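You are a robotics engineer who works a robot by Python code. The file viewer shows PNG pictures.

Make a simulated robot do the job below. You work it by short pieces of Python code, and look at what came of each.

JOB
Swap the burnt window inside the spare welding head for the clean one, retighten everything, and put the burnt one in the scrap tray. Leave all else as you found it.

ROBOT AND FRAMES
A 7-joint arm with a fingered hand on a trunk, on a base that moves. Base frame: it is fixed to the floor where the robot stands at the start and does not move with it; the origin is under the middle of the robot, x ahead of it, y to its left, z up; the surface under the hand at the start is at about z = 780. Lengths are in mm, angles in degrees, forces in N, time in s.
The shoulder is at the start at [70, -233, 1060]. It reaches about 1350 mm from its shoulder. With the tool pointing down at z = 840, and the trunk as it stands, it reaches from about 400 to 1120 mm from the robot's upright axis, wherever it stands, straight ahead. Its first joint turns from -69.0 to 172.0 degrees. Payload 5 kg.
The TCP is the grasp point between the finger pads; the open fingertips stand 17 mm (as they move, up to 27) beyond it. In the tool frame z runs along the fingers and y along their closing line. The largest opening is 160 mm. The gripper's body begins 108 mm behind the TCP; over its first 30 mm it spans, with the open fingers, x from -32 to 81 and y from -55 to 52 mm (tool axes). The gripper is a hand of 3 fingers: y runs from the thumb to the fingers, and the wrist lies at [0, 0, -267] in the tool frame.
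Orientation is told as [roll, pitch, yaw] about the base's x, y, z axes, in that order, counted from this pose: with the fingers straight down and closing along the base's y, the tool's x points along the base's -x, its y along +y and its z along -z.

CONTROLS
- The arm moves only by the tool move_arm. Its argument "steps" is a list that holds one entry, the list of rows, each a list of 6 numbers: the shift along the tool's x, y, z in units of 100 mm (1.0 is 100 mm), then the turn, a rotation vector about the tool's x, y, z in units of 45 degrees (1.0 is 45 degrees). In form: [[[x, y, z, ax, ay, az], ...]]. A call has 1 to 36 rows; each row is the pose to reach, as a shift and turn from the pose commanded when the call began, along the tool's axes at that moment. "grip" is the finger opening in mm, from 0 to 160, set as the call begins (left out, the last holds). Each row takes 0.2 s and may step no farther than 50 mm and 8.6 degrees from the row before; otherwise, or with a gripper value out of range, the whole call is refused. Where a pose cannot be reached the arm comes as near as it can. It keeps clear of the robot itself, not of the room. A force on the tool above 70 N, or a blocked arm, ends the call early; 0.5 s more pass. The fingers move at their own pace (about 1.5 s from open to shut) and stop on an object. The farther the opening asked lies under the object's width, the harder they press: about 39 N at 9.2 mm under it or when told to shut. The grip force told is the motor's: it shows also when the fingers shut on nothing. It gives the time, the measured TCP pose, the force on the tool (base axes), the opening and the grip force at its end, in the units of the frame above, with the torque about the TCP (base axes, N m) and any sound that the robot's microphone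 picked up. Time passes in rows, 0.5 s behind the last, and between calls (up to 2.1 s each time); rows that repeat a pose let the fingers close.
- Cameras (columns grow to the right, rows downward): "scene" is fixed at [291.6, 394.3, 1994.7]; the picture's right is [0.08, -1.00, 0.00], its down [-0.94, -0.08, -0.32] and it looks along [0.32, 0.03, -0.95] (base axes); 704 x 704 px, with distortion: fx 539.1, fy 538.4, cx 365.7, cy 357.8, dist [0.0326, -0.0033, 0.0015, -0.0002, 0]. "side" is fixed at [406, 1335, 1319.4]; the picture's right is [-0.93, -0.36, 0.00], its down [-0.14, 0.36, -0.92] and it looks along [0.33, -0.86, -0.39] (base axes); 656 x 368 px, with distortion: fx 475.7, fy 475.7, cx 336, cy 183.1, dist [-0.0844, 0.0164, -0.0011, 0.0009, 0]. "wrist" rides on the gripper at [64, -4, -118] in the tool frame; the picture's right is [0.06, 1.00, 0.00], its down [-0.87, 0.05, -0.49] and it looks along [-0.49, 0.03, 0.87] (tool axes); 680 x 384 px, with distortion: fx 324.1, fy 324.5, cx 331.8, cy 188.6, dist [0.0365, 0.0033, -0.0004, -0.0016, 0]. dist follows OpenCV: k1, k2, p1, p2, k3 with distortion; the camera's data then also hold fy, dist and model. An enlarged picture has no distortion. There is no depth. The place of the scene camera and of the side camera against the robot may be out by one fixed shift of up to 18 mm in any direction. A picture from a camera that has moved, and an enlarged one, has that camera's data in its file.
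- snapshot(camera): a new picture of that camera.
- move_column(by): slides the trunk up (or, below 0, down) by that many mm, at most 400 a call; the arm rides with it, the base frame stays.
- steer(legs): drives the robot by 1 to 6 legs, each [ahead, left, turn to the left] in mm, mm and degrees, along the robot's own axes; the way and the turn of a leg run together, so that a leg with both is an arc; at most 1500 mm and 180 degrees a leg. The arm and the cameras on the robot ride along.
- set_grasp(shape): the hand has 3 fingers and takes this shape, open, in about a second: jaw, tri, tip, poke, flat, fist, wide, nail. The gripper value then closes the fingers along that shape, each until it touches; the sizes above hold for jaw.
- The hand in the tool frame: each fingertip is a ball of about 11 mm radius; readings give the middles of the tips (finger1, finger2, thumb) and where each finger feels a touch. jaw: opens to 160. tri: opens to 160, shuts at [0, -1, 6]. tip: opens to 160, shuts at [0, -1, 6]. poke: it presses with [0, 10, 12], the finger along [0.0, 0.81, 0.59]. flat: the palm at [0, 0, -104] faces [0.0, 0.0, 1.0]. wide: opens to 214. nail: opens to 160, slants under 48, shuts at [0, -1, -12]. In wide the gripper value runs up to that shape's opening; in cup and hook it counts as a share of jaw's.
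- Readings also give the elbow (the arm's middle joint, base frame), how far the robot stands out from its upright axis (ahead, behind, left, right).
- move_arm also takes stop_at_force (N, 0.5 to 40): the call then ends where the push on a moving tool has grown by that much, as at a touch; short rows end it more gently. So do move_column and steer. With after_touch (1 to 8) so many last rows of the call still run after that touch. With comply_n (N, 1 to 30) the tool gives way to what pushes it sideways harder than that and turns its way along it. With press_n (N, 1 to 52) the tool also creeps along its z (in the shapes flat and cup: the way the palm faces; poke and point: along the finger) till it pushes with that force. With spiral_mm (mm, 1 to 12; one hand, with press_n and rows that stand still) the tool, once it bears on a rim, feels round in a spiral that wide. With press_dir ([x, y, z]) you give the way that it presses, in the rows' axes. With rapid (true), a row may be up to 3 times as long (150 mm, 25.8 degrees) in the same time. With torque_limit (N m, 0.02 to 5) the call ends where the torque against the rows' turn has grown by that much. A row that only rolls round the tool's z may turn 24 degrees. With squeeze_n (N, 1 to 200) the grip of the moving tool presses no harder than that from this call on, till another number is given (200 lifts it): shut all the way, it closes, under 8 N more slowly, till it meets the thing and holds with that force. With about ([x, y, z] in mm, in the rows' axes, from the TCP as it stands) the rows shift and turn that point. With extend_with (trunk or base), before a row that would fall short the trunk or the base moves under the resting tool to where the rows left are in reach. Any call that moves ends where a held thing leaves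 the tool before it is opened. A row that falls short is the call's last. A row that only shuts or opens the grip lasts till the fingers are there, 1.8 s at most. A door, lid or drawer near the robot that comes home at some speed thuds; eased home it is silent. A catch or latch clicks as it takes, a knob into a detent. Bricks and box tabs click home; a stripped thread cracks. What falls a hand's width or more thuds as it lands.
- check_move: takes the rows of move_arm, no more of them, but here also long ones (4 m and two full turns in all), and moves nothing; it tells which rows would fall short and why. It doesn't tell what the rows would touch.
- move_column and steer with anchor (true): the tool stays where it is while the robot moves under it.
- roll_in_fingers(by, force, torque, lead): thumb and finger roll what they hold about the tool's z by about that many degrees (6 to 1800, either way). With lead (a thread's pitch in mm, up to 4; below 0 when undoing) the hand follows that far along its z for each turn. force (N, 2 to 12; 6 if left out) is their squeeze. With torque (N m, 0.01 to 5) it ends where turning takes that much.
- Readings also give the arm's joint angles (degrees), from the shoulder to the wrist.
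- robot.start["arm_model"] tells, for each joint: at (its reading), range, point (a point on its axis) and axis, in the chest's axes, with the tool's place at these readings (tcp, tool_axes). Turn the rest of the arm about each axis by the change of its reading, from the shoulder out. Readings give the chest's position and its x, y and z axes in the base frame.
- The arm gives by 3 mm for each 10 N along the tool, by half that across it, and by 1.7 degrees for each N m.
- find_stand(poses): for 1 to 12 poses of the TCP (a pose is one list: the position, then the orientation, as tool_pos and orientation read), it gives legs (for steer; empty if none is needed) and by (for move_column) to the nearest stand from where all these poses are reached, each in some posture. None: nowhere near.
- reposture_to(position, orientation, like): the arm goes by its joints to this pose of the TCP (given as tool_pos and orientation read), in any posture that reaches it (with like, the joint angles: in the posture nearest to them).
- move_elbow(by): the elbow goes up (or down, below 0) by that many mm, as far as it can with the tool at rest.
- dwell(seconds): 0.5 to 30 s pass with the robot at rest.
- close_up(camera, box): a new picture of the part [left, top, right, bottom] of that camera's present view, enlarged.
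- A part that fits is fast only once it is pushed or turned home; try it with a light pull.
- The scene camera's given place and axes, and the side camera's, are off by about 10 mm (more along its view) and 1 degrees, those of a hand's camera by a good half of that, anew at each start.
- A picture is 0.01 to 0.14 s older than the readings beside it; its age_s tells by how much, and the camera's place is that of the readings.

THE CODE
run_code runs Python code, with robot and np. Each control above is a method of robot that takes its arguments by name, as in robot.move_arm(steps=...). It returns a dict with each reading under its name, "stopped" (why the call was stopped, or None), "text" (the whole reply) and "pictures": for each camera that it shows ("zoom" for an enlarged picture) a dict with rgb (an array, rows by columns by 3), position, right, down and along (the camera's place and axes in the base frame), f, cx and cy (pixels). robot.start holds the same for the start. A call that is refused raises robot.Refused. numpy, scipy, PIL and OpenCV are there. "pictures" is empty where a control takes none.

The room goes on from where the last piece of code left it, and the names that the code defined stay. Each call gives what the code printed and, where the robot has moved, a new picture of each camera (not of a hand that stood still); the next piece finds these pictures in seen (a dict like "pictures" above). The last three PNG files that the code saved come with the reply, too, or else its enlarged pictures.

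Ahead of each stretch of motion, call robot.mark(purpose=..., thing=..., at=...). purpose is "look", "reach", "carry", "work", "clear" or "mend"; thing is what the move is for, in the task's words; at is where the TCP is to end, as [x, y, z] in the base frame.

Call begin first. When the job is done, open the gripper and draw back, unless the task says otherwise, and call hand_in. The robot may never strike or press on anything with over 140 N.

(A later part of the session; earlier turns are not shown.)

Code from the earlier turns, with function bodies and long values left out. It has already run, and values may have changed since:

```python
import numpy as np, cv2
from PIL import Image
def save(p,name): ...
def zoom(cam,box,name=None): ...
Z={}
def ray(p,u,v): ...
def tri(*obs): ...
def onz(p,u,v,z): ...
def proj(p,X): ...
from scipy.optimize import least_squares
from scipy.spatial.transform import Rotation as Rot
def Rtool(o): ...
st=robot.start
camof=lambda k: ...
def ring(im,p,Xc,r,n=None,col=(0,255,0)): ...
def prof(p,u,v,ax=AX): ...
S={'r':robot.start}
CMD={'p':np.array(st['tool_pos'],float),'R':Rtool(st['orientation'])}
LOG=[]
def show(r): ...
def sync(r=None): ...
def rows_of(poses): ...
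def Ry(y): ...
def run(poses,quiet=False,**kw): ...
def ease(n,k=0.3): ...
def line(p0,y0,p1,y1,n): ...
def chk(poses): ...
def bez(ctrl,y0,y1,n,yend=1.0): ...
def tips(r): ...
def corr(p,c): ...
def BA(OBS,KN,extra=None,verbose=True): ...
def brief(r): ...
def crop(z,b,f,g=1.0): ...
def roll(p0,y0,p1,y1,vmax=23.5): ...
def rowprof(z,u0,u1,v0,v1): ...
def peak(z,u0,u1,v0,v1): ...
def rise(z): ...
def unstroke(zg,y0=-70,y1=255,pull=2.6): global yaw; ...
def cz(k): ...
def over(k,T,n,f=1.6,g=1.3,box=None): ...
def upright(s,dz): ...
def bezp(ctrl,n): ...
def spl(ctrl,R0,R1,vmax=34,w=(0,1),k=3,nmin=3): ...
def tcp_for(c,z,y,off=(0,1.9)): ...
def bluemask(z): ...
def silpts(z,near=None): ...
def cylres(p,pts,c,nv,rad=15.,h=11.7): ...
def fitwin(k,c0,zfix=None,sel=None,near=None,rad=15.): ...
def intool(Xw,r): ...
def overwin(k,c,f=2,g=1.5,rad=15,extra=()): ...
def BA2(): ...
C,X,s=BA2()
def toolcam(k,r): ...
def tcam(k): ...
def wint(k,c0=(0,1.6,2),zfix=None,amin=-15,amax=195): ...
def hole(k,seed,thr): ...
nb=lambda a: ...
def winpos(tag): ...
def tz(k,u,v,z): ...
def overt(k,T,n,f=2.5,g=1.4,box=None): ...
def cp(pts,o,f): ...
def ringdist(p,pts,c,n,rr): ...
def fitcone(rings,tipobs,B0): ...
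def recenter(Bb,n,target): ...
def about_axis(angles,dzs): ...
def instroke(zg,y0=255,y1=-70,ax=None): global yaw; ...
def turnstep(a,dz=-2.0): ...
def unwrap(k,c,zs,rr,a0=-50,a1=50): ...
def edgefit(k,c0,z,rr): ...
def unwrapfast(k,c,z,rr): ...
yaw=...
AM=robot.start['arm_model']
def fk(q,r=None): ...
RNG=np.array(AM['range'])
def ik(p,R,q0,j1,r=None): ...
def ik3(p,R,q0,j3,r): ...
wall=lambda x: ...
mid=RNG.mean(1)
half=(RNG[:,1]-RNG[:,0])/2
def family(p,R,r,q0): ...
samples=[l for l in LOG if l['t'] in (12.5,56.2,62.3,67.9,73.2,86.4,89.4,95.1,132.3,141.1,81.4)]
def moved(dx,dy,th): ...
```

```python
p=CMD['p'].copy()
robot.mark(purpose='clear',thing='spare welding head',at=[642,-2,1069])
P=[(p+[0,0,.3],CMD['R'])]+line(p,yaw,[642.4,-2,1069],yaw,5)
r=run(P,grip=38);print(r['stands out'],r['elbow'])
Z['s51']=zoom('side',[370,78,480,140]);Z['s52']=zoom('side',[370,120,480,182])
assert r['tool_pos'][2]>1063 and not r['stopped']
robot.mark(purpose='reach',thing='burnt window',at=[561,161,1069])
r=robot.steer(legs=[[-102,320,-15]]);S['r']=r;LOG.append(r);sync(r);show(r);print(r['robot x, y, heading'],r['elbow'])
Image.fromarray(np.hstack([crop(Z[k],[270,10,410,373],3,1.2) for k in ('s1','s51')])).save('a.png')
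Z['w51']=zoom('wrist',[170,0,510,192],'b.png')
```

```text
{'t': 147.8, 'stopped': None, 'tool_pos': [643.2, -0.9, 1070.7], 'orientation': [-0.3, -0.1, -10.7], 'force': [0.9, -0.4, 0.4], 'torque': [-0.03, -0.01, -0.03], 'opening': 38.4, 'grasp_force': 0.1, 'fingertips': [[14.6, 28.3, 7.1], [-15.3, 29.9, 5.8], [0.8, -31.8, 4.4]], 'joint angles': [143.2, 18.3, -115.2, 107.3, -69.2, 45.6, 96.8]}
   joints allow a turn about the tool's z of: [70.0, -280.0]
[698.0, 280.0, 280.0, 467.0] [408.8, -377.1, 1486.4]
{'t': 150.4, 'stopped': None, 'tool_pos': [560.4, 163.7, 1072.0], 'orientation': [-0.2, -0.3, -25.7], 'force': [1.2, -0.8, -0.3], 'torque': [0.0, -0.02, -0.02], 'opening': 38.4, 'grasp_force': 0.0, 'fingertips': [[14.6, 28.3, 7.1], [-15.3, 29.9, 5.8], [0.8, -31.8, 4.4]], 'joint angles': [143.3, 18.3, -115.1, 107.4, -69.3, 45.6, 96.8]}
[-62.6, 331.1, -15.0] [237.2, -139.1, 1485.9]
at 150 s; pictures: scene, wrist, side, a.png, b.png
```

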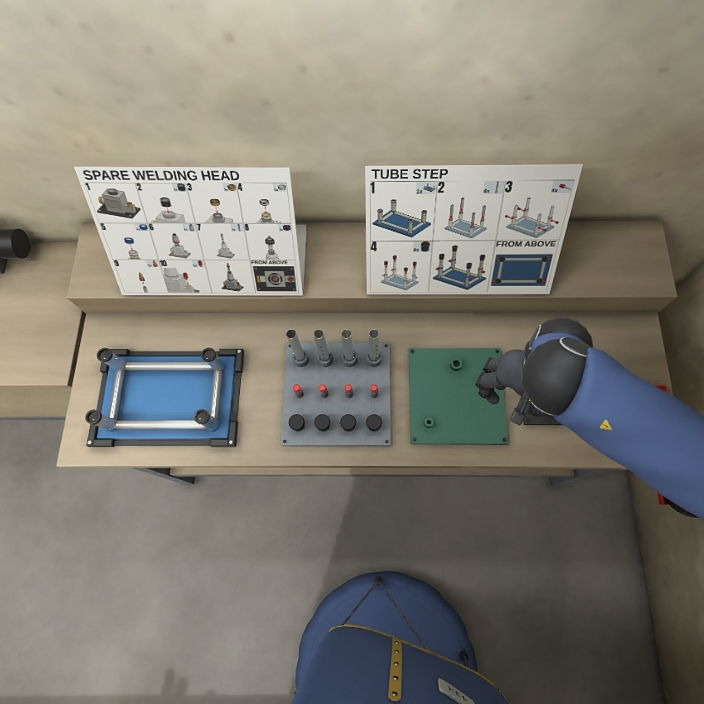

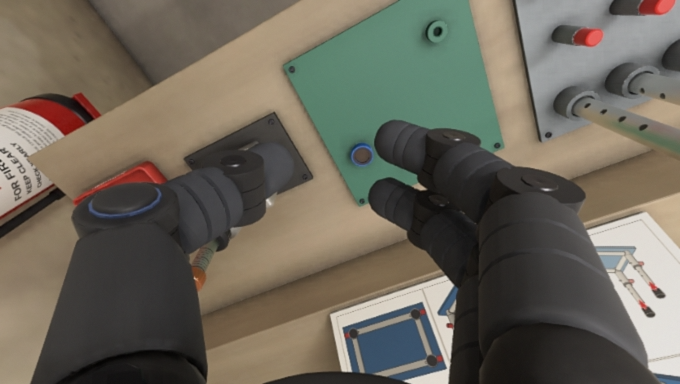

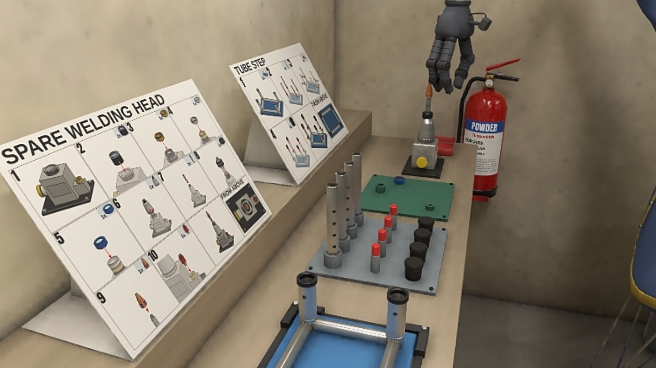

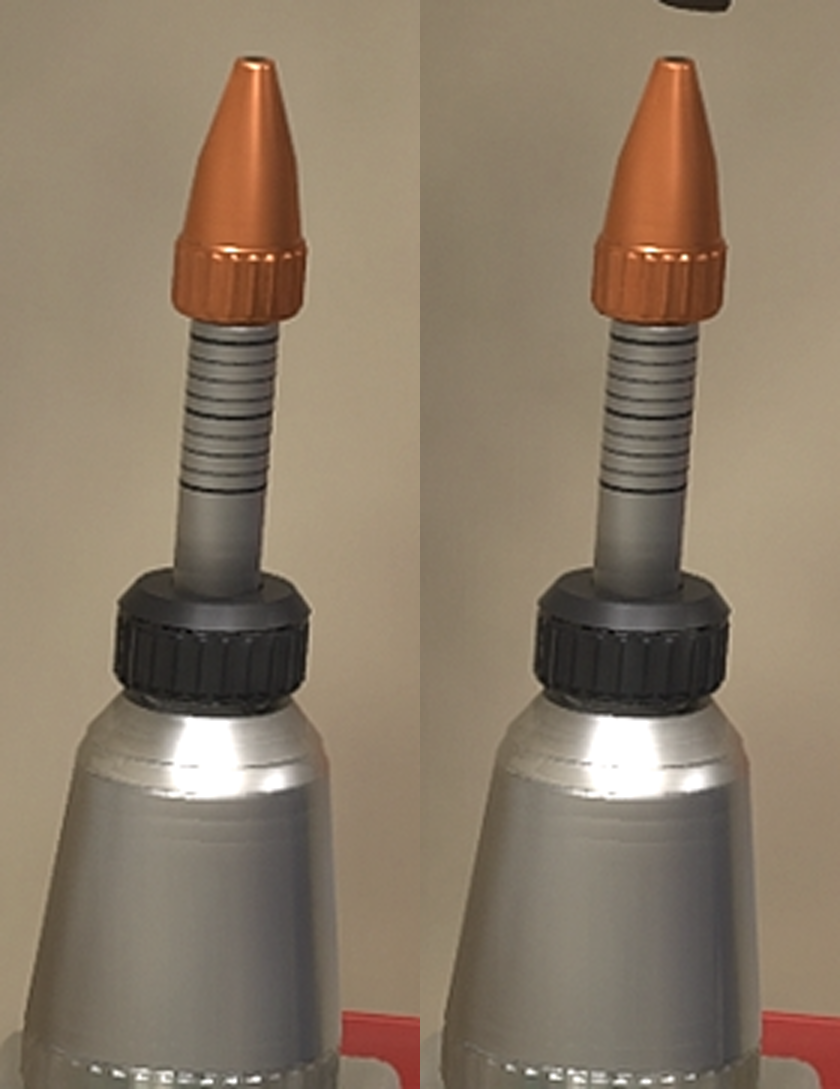

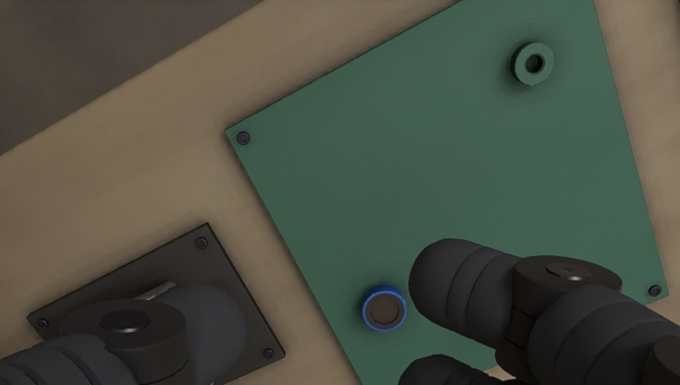

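```python
for nm,uv in (('mNR',(243,138)),('mFL',(655,291)),('small',(534,63))): print(nm,onz(cz('w51'),*uv,X[nm][2])-X[nm].round(1))
wp=onz(cz('w51'),384,310,804.6);print(wp)
Y3=8
g=tcp_for((wp[:2]+[677.5,157.8])/2,828,Y3,off=(-0.3,2.2));p=CMD['p'].copy()
P=spl([p,p+[50,0,-40],[*g[:2],930],g],CMD['R'],Ry(Y3),w=(0,.8),vmax=38)
print(np.round([q[0] for q in P]));chk(P)
robot.mark(purpose='reach',thing='burnt window',at=[*g[:2],807])
r=run(P);print(r['elbow'])
Z['w52']=zoom('wrist',[244,95,424,197],'a.png');w=wint('w52',(-1,2,23))
```

```text
mNR [1.1 0.1 0. ]
mFL [2.1 1.5 0. ]
small [0.7 1.3 0. ]
[678.1 158.3 804.6]
[[ 569.  164. 1065.]
 [ 585.  163. 1049.]
 [ 607.  162. 1022.]
 [ 627.  161.  993.]
 [ 644.  159.  962.]
 [ 658.  158.  929.]
 [ 669.  157.  896.]
 [ 675.  156.  862.]
 [ 678.  156.  839.]
 [ 678.  156.  828.]]
every row is in reach
fingertips at the last pose, as now bent (base frame): [[658.0, 182.0, 820.0], [688.0, 187.0, 821.0], [681.0, 125.0, 823.0]]
{'t': 152.9, 'stopped': None, 'tool_pos': [676.9, 153.6, 827.1], 'orientation': [0.0, 0.0, 7.9], 'force': [0.0, -0.2, -0.6], 'torque': [-0.04, 0.0, 0.0], 'opening': 38.4, 'grasp_force': 0.1, 'fingertips': [[14.6, 28.3, 7.1], [-15.3, 29.9, 5.8], [0.8, -31.8, 4.4]], 'joint angles': [126.3, 11.2, -127.2, 100.5, -55.4, 29.7, 63.8]}
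   joints allow a turn about the tool's z of: [110.0, -240.0]
[375.8, -108.7, 1368.3]
Traceback (most recent call last):
  File "code79", line 9, in <module>
    Z['w52']=zoom('wrist',[244,95,424,197],'a.png');w=wint('w52',(-1,2,23))
                                                      ~~~~^^^^^^^^^^^^^^^^^
  File "code38", line 10, in wint
    p=tcam(k);pts=silpts(Z[k],near=proj(p,c0))
                  ~~~~~~^^^^^^^^^^^^^^^^^^^^^^
  File "code33", line 10, in silpts
    c=max(cs,key=cv2.contourArea) if near is None else min(cs,key=lambda c:np.linalg.norm(c[:,0].mean(0)-near))
                                                       ~~~^^^^^^^^^^^^^^^^^^^^^^^^^^^^^^^^^^^^^^^^^^^^^^^^^^^^^
ValueError: min() iterable argument is empty
at 153 s; pictures: scene, wrist, side, a.png
```

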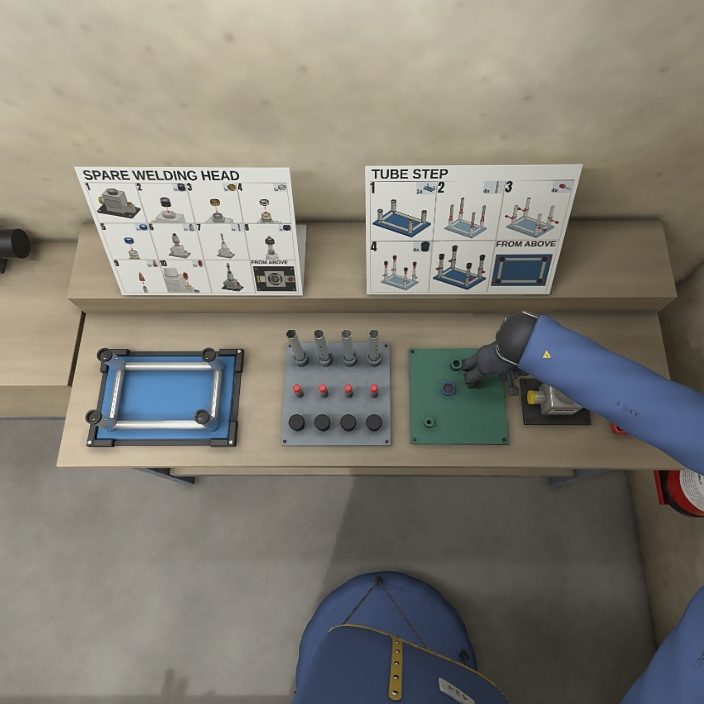

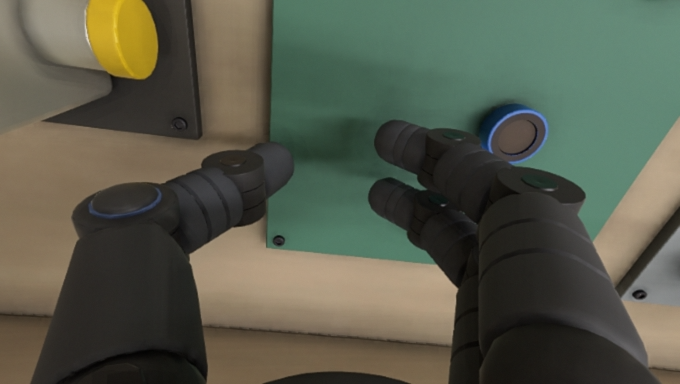

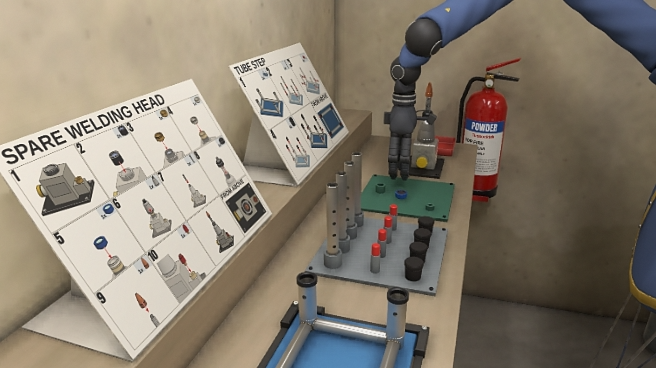

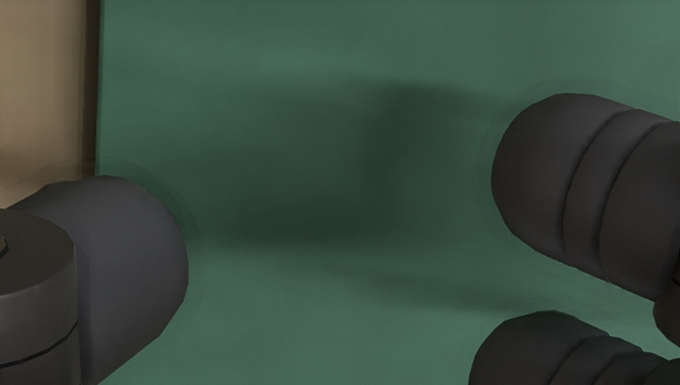

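```python
print(S['r']['text'])
Z['c23']=zoom('scene',[400,340,520,450],'a.png')
Z['s53']=zoom('side',[355,165,465,227],'b.png')
Z['w53']=zoom('wrist',[425,80,605,182],'c.png')
Z['c24']=zoom('scene',[400,340,520,450])
```

```text
t: 152.9
tool_pos: [676.9, 153.6, 827.1]
orientation: [0.0, 0.0, 7.9]
force: [0.0, -0.2, -0.6]
torque: [-0.04, 0.0, 0.0]
opening: 38.4
grasp_force: 0.1
shape: jaw
fingertips: [[14.6, 28.3, 7.1], [-15.3, 29.9, 5.8], [0.8, -31.8, 4.4]]
joint angles: [126.3, 11.2, -127.2, 100.5, -55.4, 29.7, 63.8]
elbow: [375.8, -108.7, 1368.3]
joints allow a turn about the tool's z of: [110.0, -240.0]
trunk travel left (down, up): [-450.0, 490.0]
robot x, y, heading: [-62.5, 330.7, -15.0]
stands out: [811.0, 280.0, 280.0, 401.0]
chest position: [-56.9, 325.9, 1058.6]
chest axes: [[0.966, -0.2583, -0.0047], [0.2583, 0.9661, 0.0021], [0.004, -0.0032, 1.0]]
at 153 s; pictures: a.png, b.png, c.png
```

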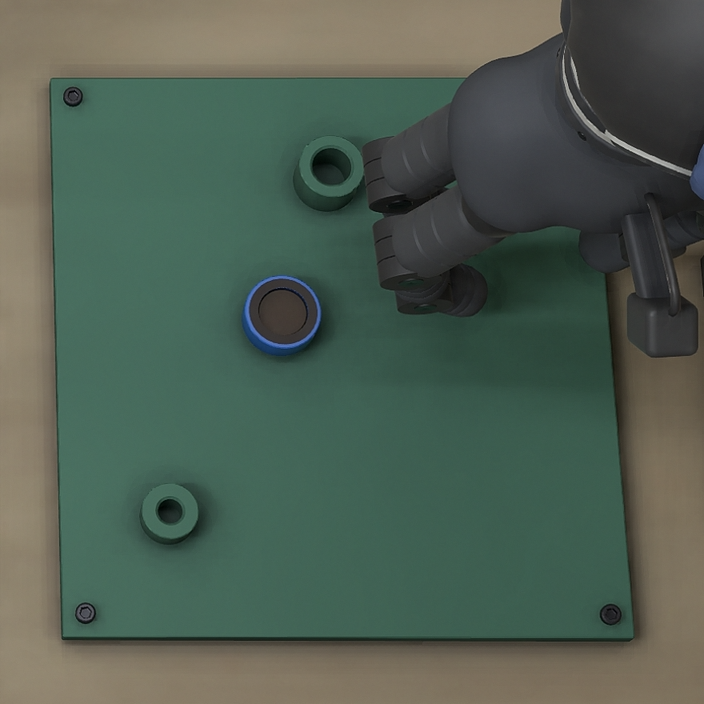

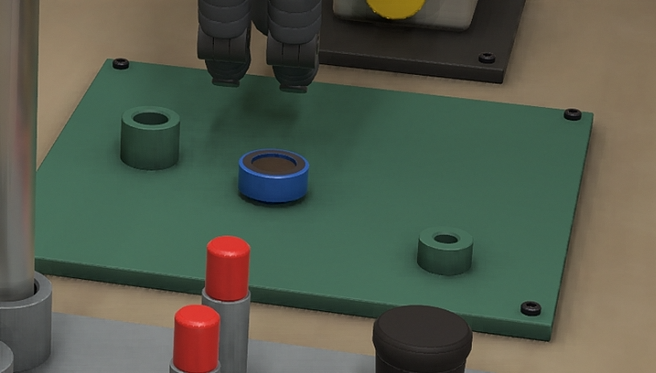

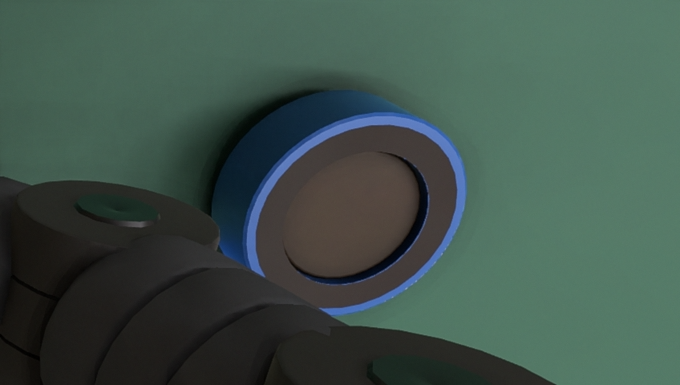

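```python
m=hole('c24',(283,312),nb);wp=onz(cz('c24'),*m[0],804.6);print(wp,tri((cz('c24'),*m[0]),(cz('s53'),274,162)),onz(cz('w53'),357,212,804.6))
CMD['p']=CMD['p']+[-0.5,-1.0,-0.5]
g=tcp_for(wp[:2],827,Y3,off=(-0.3,2.2));p=CMD['p'].copy()
P=spl([p,(p+g)/2+[0,0,10],g],Ry(Y3),Ry(Y3),vmax=24)
robot.mark(purpose='mend',thing='burnt window',at=[*g[:2],807])
r=run(P)
Z['w54']=zoom('wrist',[244,95,424,197],'a.png')
try: w=wint('w54',(-1,2,23));w=wint('w54',(-1,2,23),zfix=r['tool_pos'][2]-804.6)
except Exception as ex: print(ex)
```

```text
c24 [282.81 311.04] [61.8 66. ]
[650.  246.  804.6] (array([650.1, 245.9, 804.2]), [0.0, 0.0]) [649.3 246.6 804.6]
{'t': 154.7, 'stopped': None, 'tool_pos': [648.2, 243.1, 825.9], 'orientation': [-0.1, 0.0, 7.8], 'force': [0.0, 0.0, -0.1], 'torque': [0.03, -0.03, -0.01], 'opening': 38.4, 'grasp_force': 0.1, 'fingertips': [[14.6, 28.3, 7.1], [-15.3, 29.9, 5.8], [0.8, -31.8, 4.4]], 'joint angles': [125.9, 6.2, -122.4, 102.6, -55.5, 28.8, 72.1]}
   joints allow a turn about the tool's z of: [100.0, -250.0]
w54 in tool [-1.65  3.32 22.43] med res 0.25
w54 in tool [-1.02  3.26 21.3 ] med res 0.33
at 155 s; pictures: scene, wrist, side, a.png
```

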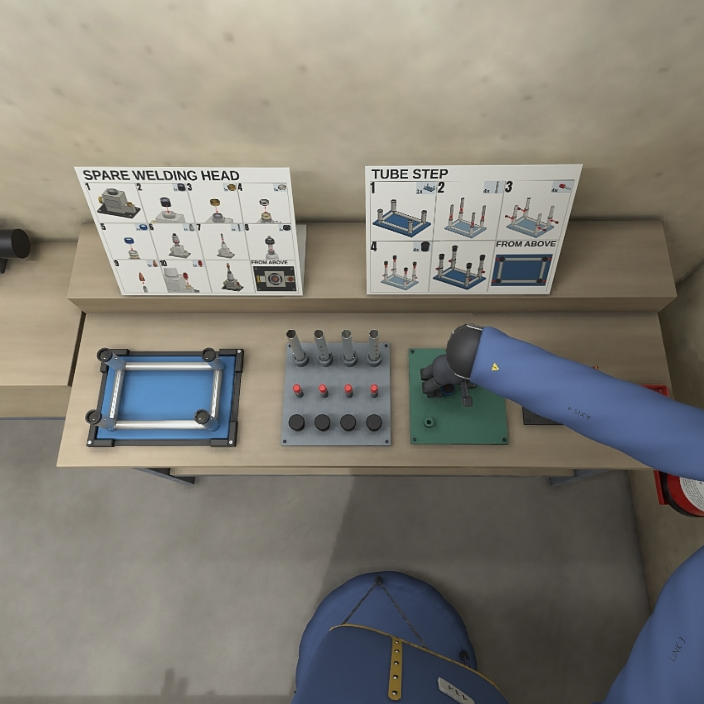

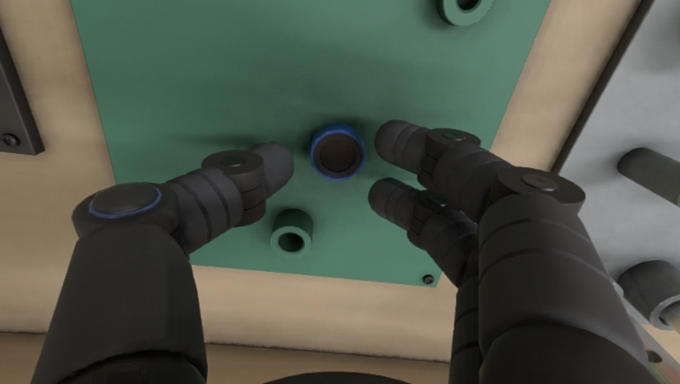

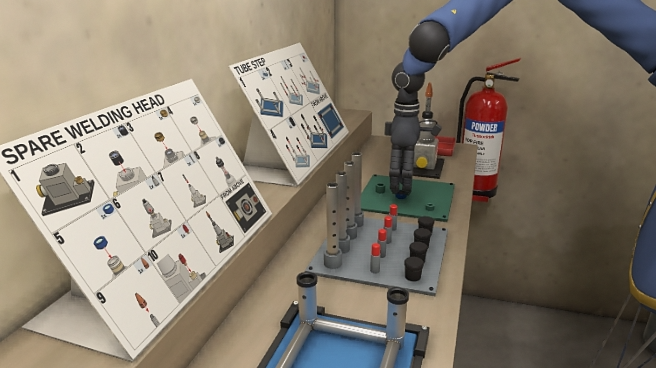

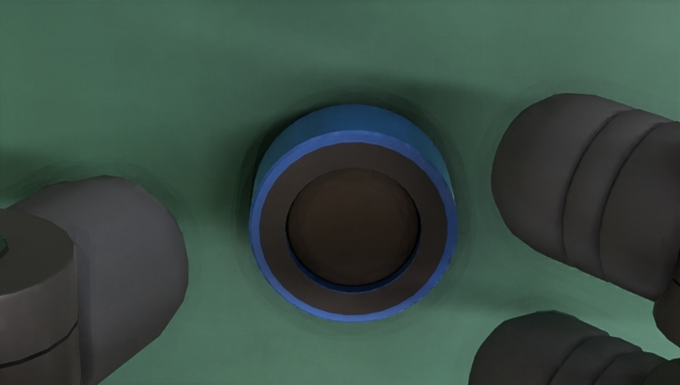

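```python
PB=CMD['p']+Ry(Y3)@np.array([-0.8,0.8,19.0]);print(PB)
robot.mark(purpose='reach',thing='burnt window',at=list(PB))
r=run(line(CMD['p'],Y3,PB,Y3,5),quiet=True);brief(r)
robot.mark(purpose='work',thing='burnt window',at=list(PB))
r=run([(PB,Ry(Y3))]*5,grip=0,squeeze_n=7)
Z['w55']=zoom('wrist',[244,110,424,212],'a.png')
TR=np.array([637.,-187.]);Y4=4
g=tcp_for(TR,812,Y4,off=(0,2.5))
P=[(PB+[0,0,4],Ry(Y3))]+spl([PB+[0,0,4],PB+[-3,-3,45],[570,160,858],[530,50,860],[530,-70,860],[585,-175,858],[*g[:2],850],g],Ry(Y3),Ry(Y4),vmax=36)
print(np.round([q[0] for q in P]));chk(P)
q=np.array(S['r']['joint angles'],float)
for pp,RR in P[4::3]+[P[-1]]:
    F=family(pp,RR,S['r'],[125,20,-100,100,-70,30,80.]);ok=[(q,pts) for q,pts in F if ((q>=RNG[:,0])&(q<=RNG[:,1])).all()]
    print(pp.round(),'least wall gap',round(min(pts[3][1]-90-wall(pts[3][0]) for _,pts in ok)))
```

```text
[650.68997638 244.68321125 808.        ]
156.1 None [650.0, 244.3, 808.9] [0.0, 0.0, 7.8] F [0.4, -0.3, -0.4] T [0.01, 0.03, 0.0] op 38.4 0.1 
{'t': 158.0, 'stopped': None, 'tool_pos': [650.1, 244.3, 808.8], 'orientation': [0.0, 0.0, 7.8], 'force': [-0.4, -0.1, 0.2], 'torque': [-0.03, 0.01, 0.02], 'opening': 20.6, 'grasp_force': 7.0, 'fingertips': [[16.0, 19.5, 5.4], [-14.8, 19.9, 5.8], [-0.2, -22.9, 3.8]], 'joint angles': [124.5, 5.9, -122.7, 102.4, -55.2, 27.4, 72.2]}
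   mean force: [0.04, -0.22, 0.16] | touch: [[8.7, 13.2, 6.7], [-8.7, 14.2, 5.6], [0.2, -13.0, 6.0]] | joints allow a turn about the tool's z of: [100.0, -250.0]
[[ 651.  245.  812.]
 [ 649.  243.  823.]
 [ 639.  232.  840.]
 [ 618.  208.  852.]
 [ 596.  181.  856.]
 [ 576.  152.  857.]
 [ 560.  122.  858.]
 [ 547.   89.  859.]
 [ 538.   55.  860.]
 [ 533.   21.  860.]
 [ 532.  -14.  860.]
 [ 535.  -49.  860.]
 [ 544.  -83.  860.]
 [ 557. -116.  859.]
 [ 575. -145.  858.]
 [ 599. -170.  855.]
 [ 627. -186.  843.]
 [ 636. -189.  823.]
 [ 637. -189.  812.]]
every row is in reach
fingertips at the last pose, as now bent (base frame): [[620.0, -171.0, 806.0], [650.0, -168.0, 806.0], [638.0, -212.0, 808.0]]
[596. 181. 856.] least wall gap 235
[547.  89. 859.] least wall gap 154
[532. -14. 860.] least wall gap 97
[ 557. -116.  859.] least wall gap 70
[ 627. -186.  843.] least wall gap 78
[ 637. -189.  812.] least wall gap 73
at 158 s; pictures: scene, wrist, side, a.png
```

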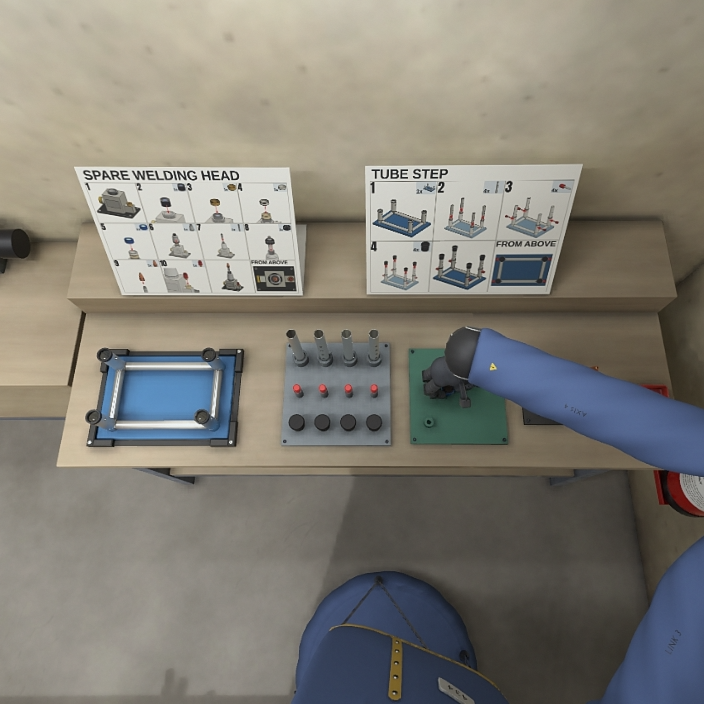

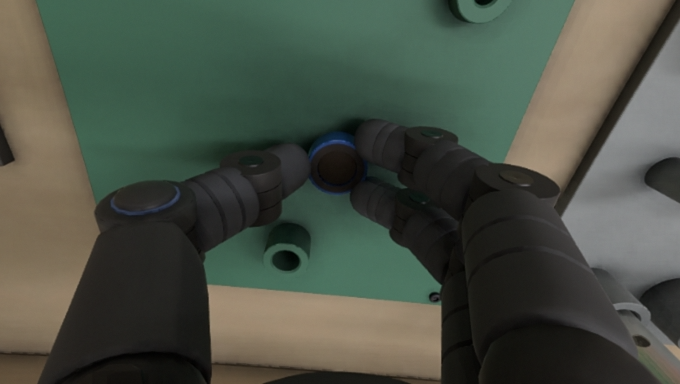

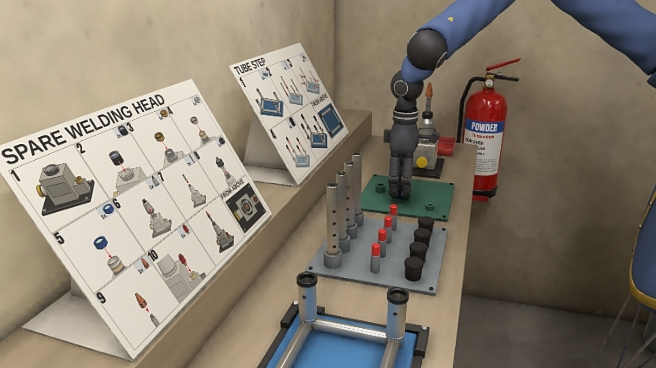

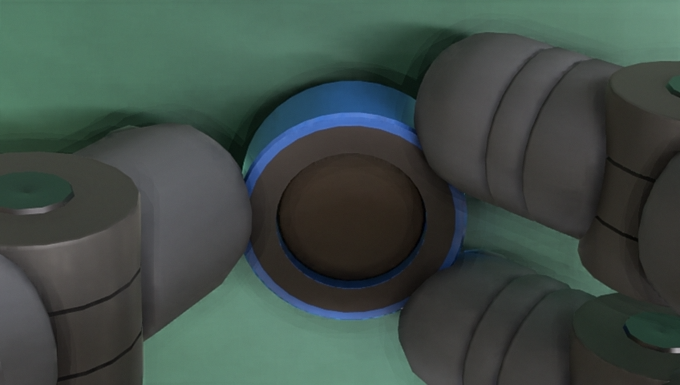

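```python
PB2=PB-[0,0,2.4]
r=run([(PB,Ry(Y3)),(PB-[0,0,1.2],Ry(Y3)),(PB2,Ry(Y3)),(PB2,Ry(Y3))],grip=0,squeeze_n=1.5,quiet=True);brief(r)
r=run([(PB2,Ry(Y3))]*3,grip=0,squeeze_n=8)
Z['w56']=zoom('wrist',[244,110,424,212],'a.png')
```

```text
159.1 None [650.0, 245.8, 806.6] [0.0, 0.0, 7.9] F [0.0, 0.5, 2.9] T [0.01, 0.04, 0.04] op 22.1 1.8 
{'t': 159.9, 'stopped': None, 'tool_pos': [650.2, 245.7, 806.3], 'orientation': [0.0, 0.0, 7.8], 'force': [-0.2, 0.3, 2.0], 'torque': [0.04, 0.0, 0.0], 'opening': 21.9, 'grasp_force': 7.6, 'fingertips': [[14.9, 18.6, 5.8], [-15.8, 20.3, 5.8], [-0.2, -22.3, 3.9]], 'joint angles': [124.3, 5.9, -122.7, 102.3, -55.1, 27.3, 72.1]}
   mean force: [-0.32, -0.26, 2.6] | touch: [[10.2, 14.4, 8.3], [-9.2, 13.9, 5.5], [-0.8, -13.7, 4.6]] | joints allow a turn about the tool's z of: [100.0, -250.0]
at 160 s; pictures: scene, wrist, side, a.png
```

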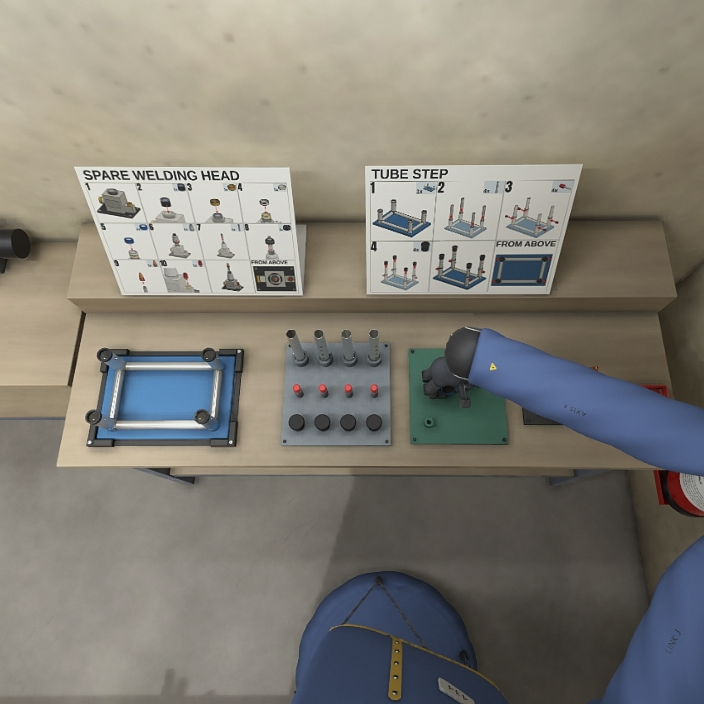

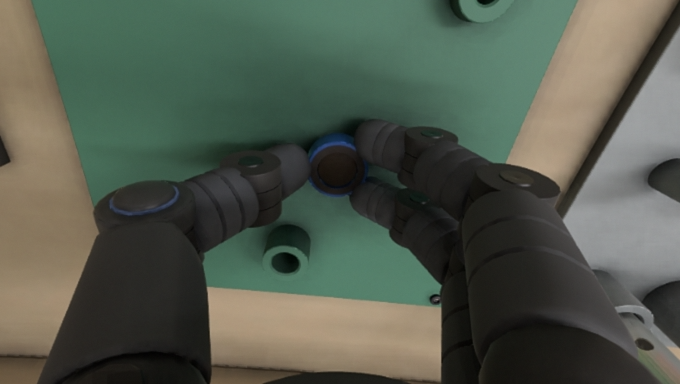

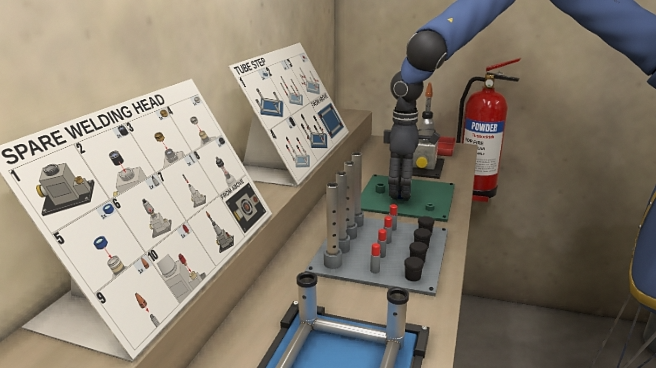

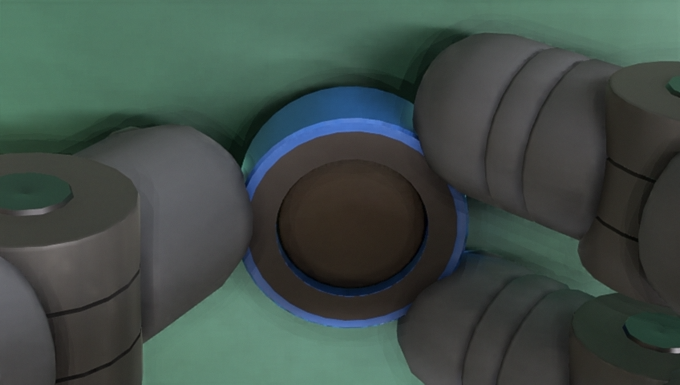

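```python
g=tcp_for(TR,826,Y4,off=(0,2.5))
P=[(PB2+[0,0,4],Ry(Y3))]+spl([PB2+[0,0,4],PB2+[-3,-3,48],[572,160,858],[535,50,860],[535,-70,860],[588,-175,860],[*g[:2],856],g],Ry(Y3),Ry(Y4),vmax=34)
robot.mark(purpose='carry',thing='burnt window',at=[*g[:2],802])
r=run(P);print(r['elbow'],'wall gap',r['elbow'][1]-90-wall(r['elbow'][0]))
Z['w57']=zoom('wrist',[130,20,540,252],'a.png')
Z['c25']=zoom('scene',[590,360,700,460],'b.png')
```

```text
{'t': 164.3, 'stopped': None, 'tool_pos': [636.7, -189.8, 825.2], 'orientation': [0.0, 0.3, 4.1], 'force': [-0.9, -0.1, -0.3], 'torque': [0.01, 0.03, 0.02], 'opening': 21.4, 'grasp_force': 7.9, 'fingertips': [[14.9, 18.6, 5.8], [-15.8, 20.3, 5.8], [-0.2, -22.3, 3.9]], 'joint angles': [125.1, 37.9, -131.0, 97.2, -69.5, 24.5, 34.8]}
   touch: [[9.5, 13.0, 6.1], [-9.3, 14.1, 6.5], [0.2, -13.1, 4.0]] | joints allow a turn about the tool's z of: [140.0, -210.0]
[242.5, -326.2, 1305.0] wall gap 112.75000000000006
at 164 s; pictures: scene, wrist, side, a.png, b.png
```

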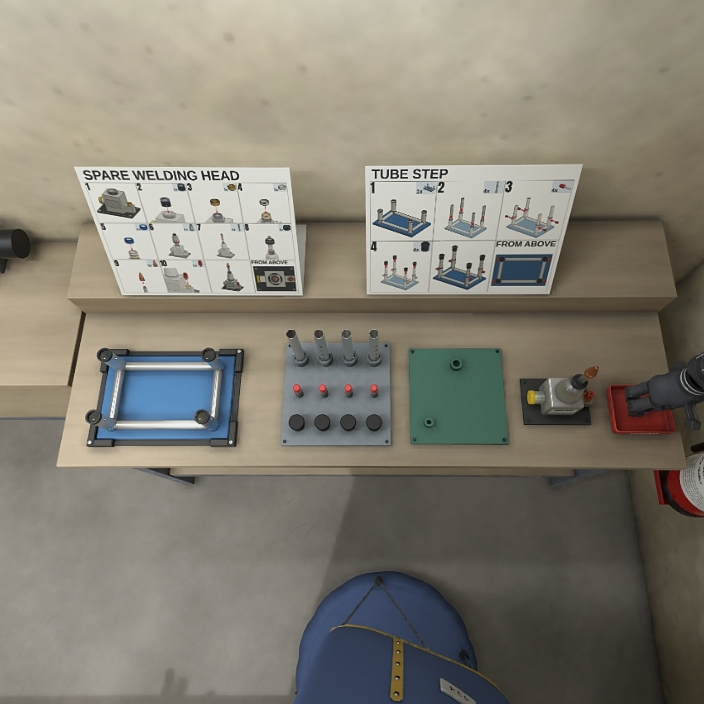

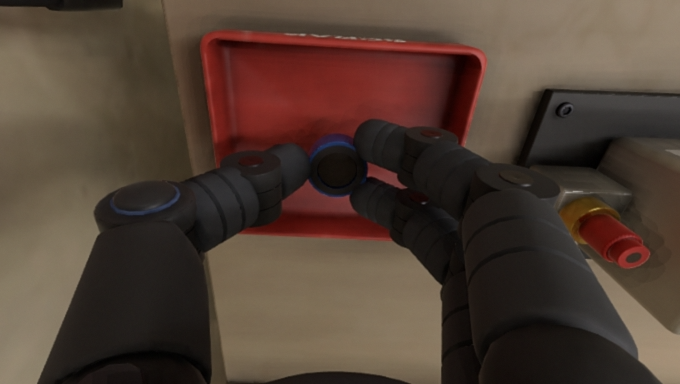

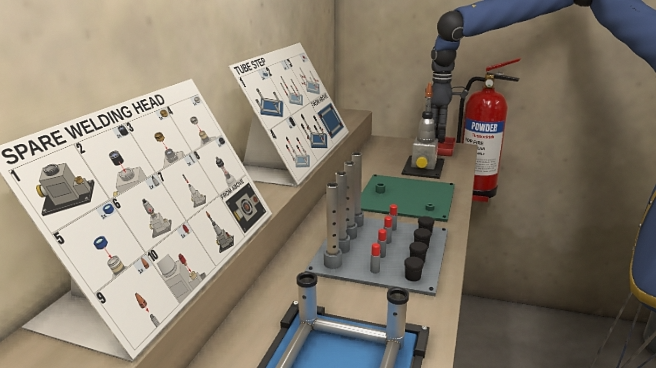

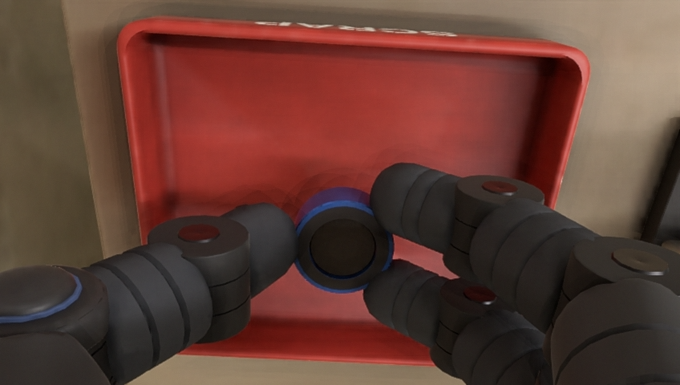

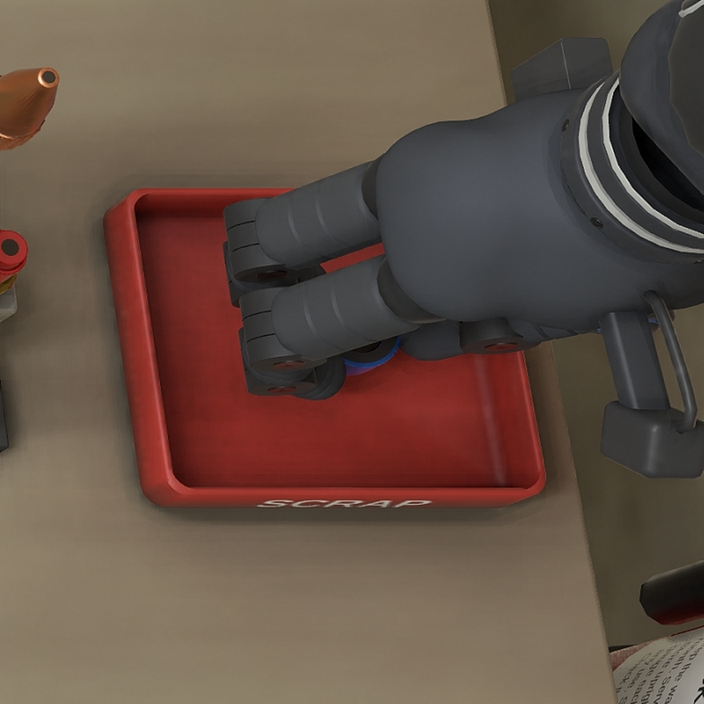

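```python
p=CMD['p'].copy()
r=run([(p-[0,0,d],Ry(Y4)) for d in (5,10,15,19,22,24,26,28)],stop_at_force=2.5)
Z['w58']=zoom('wrist',[130,20,540,252],'a.png')
```

```text
{'t': 166.4, 'stopped': "stopped in row 8: the force on the tool changed by as much as was asked; the commanded pose now lies on the row's line, as far along as the tool got", 'tool_pos': [635.5, -190.3, 802.8], 'orientation': [0.0, 0.3, 4.1], 'force': [-0.8, -0.5, 0.1], 'torque': [0.01, -0.02, 0.0], 'opening': 21.5, 'grasp_force': 7.9, 'fingertips': [[14.9, 18.6, 5.8], [-15.8, 20.3, 5.8], [-0.2, -22.3, 3.9]], 'joint angles': [123.4, 38.3, -130.8, 97.6, -68.5, 22.7, 35.2]}
   touch: [[9.0, 12.3, 6.0], [-8.9, 14.5, 6.5], [-0.5, -12.6, 4.2]] | joints allow a turn about the tool's z of: [140.0, -210.0] | stopped in row 8: the force on the tool changed by as much as was asked; the commanded pose now lies on the row's line, as far along as the tool got
at 166 s; pictures: scene, wrist, side, a.png
```

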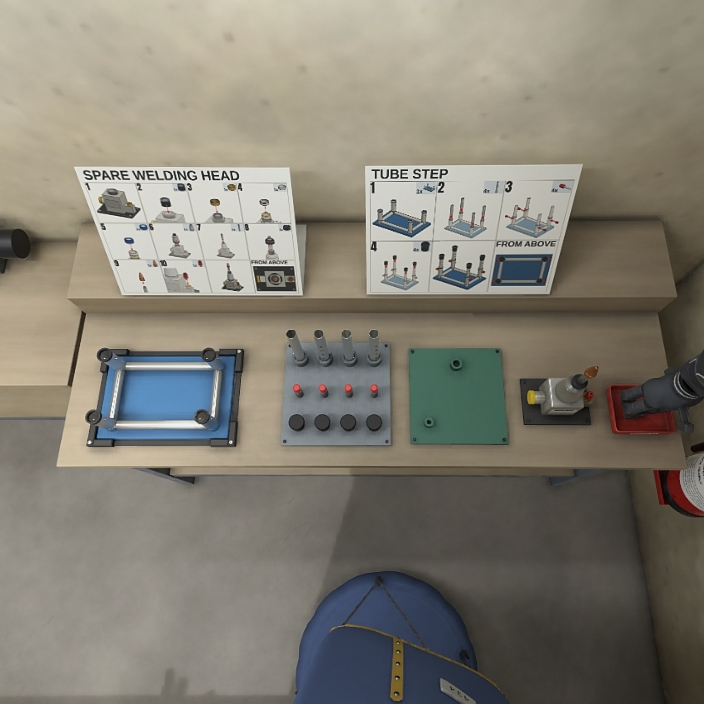

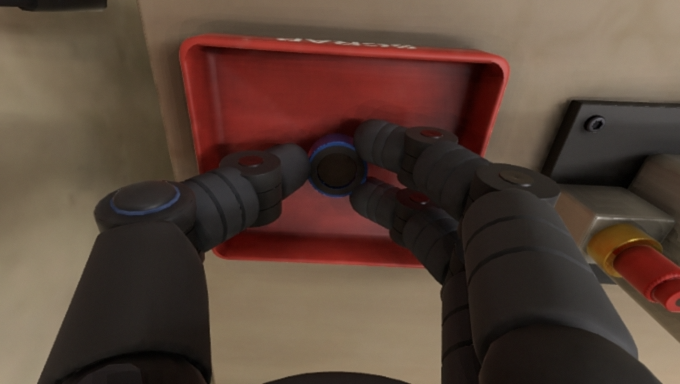

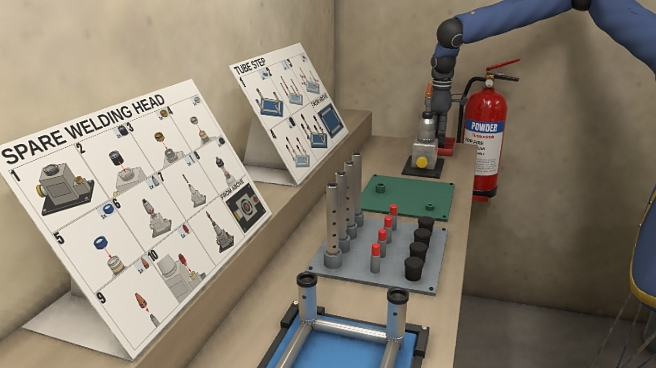

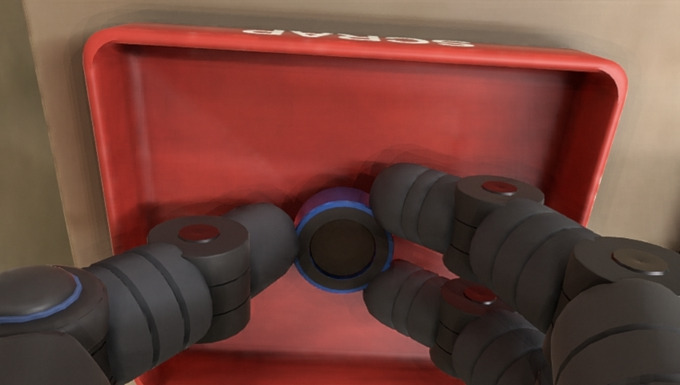

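```python
p=CMD['p'].copy();g=np.array([620,-185,960.])
F=family(g,Ry(Y4),S['r'],[125,30,-100,100,-70,30,35.]);ok=[(q,pts) for q,pts in F if ((q>=RNG[:,0])&(q<=RNG[:,1])).all()]
print('least gap',min(pts[3][1]-90-wall(pts[3][0]) for _,pts in ok))
robot.mark(purpose='clear',thing='burnt window',at=list(g))
P=[(p,Ry(Y4))]*2+[(p+[0,0,6],Ry(Y4)),(p+[0,0,20],Ry(Y4)),(p+[0,0,42],Ry(Y4))]
r=run(P,grip=36,quiet=True);brief(r)
P=line(CMD['p'],Y4,g,Y4,5);chk(P)
r=run(P,grip=90);print(r['elbow'])
Z['c26']=zoom('scene',[505,335,695,465],'a.png')
Z['s54']=zoom('side',[380,75,480,185],'b.png')
Z['s55']=zoom('side',[370,120,480,182]);print('rise',(119.3-rise(Z['s55'])[0])*0.515)
A_=st['pictures']['scene']['rgb'].astype(int);B_=robot.snapshot(camera='scene')['pictures']['scene']['rgb'].astype(int)
Image.fromarray(np.clip(np.abs(A_-B_)*3,0,255).astype(np.uint8)).save('c.png')
```

```text
least gap 114.6542826532467
167.9 None [638.2, -188.4, 845.0] [0.2, -0.2, 4.1] F [0.1, 0.1, 0.5] T [-0.01, -0.02, -0.02] op 35.9 0.1 
every row is in reach
fingertips at the last pose, as now bent (base frame): [[604.0, -157.0, 953.0], [634.0, -155.0, 953.0], [622.0, -214.0, 954.0]]
{'t': 169.4, 'stopped': None, 'tool_pos': [622.0, -182.9, 958.9], 'orientation': [0.2, -0.2, 4.1], 'force': [0.0, -0.4, 0.3], 'torque': [0.0, -0.02, -0.02], 'opening': 89.4, 'grasp_force': 0.0, 'fingertips': [[15.3, 55.3, 5.9], [-14.9, 55.2, 5.6], [0.0, -56.8, 5.1]], 'joint angles': [133.8, 37.5, -128.3, 96.0, -77.9, 31.8, 31.4]}
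   joints allow a turn about the tool's z of: [140.0, -210.0]
[205.0, -313.4, 1363.8]
rise 0.24375330739300147
at 169 s; pictures: scene, wrist, side, a.png, b.png, c.png
```

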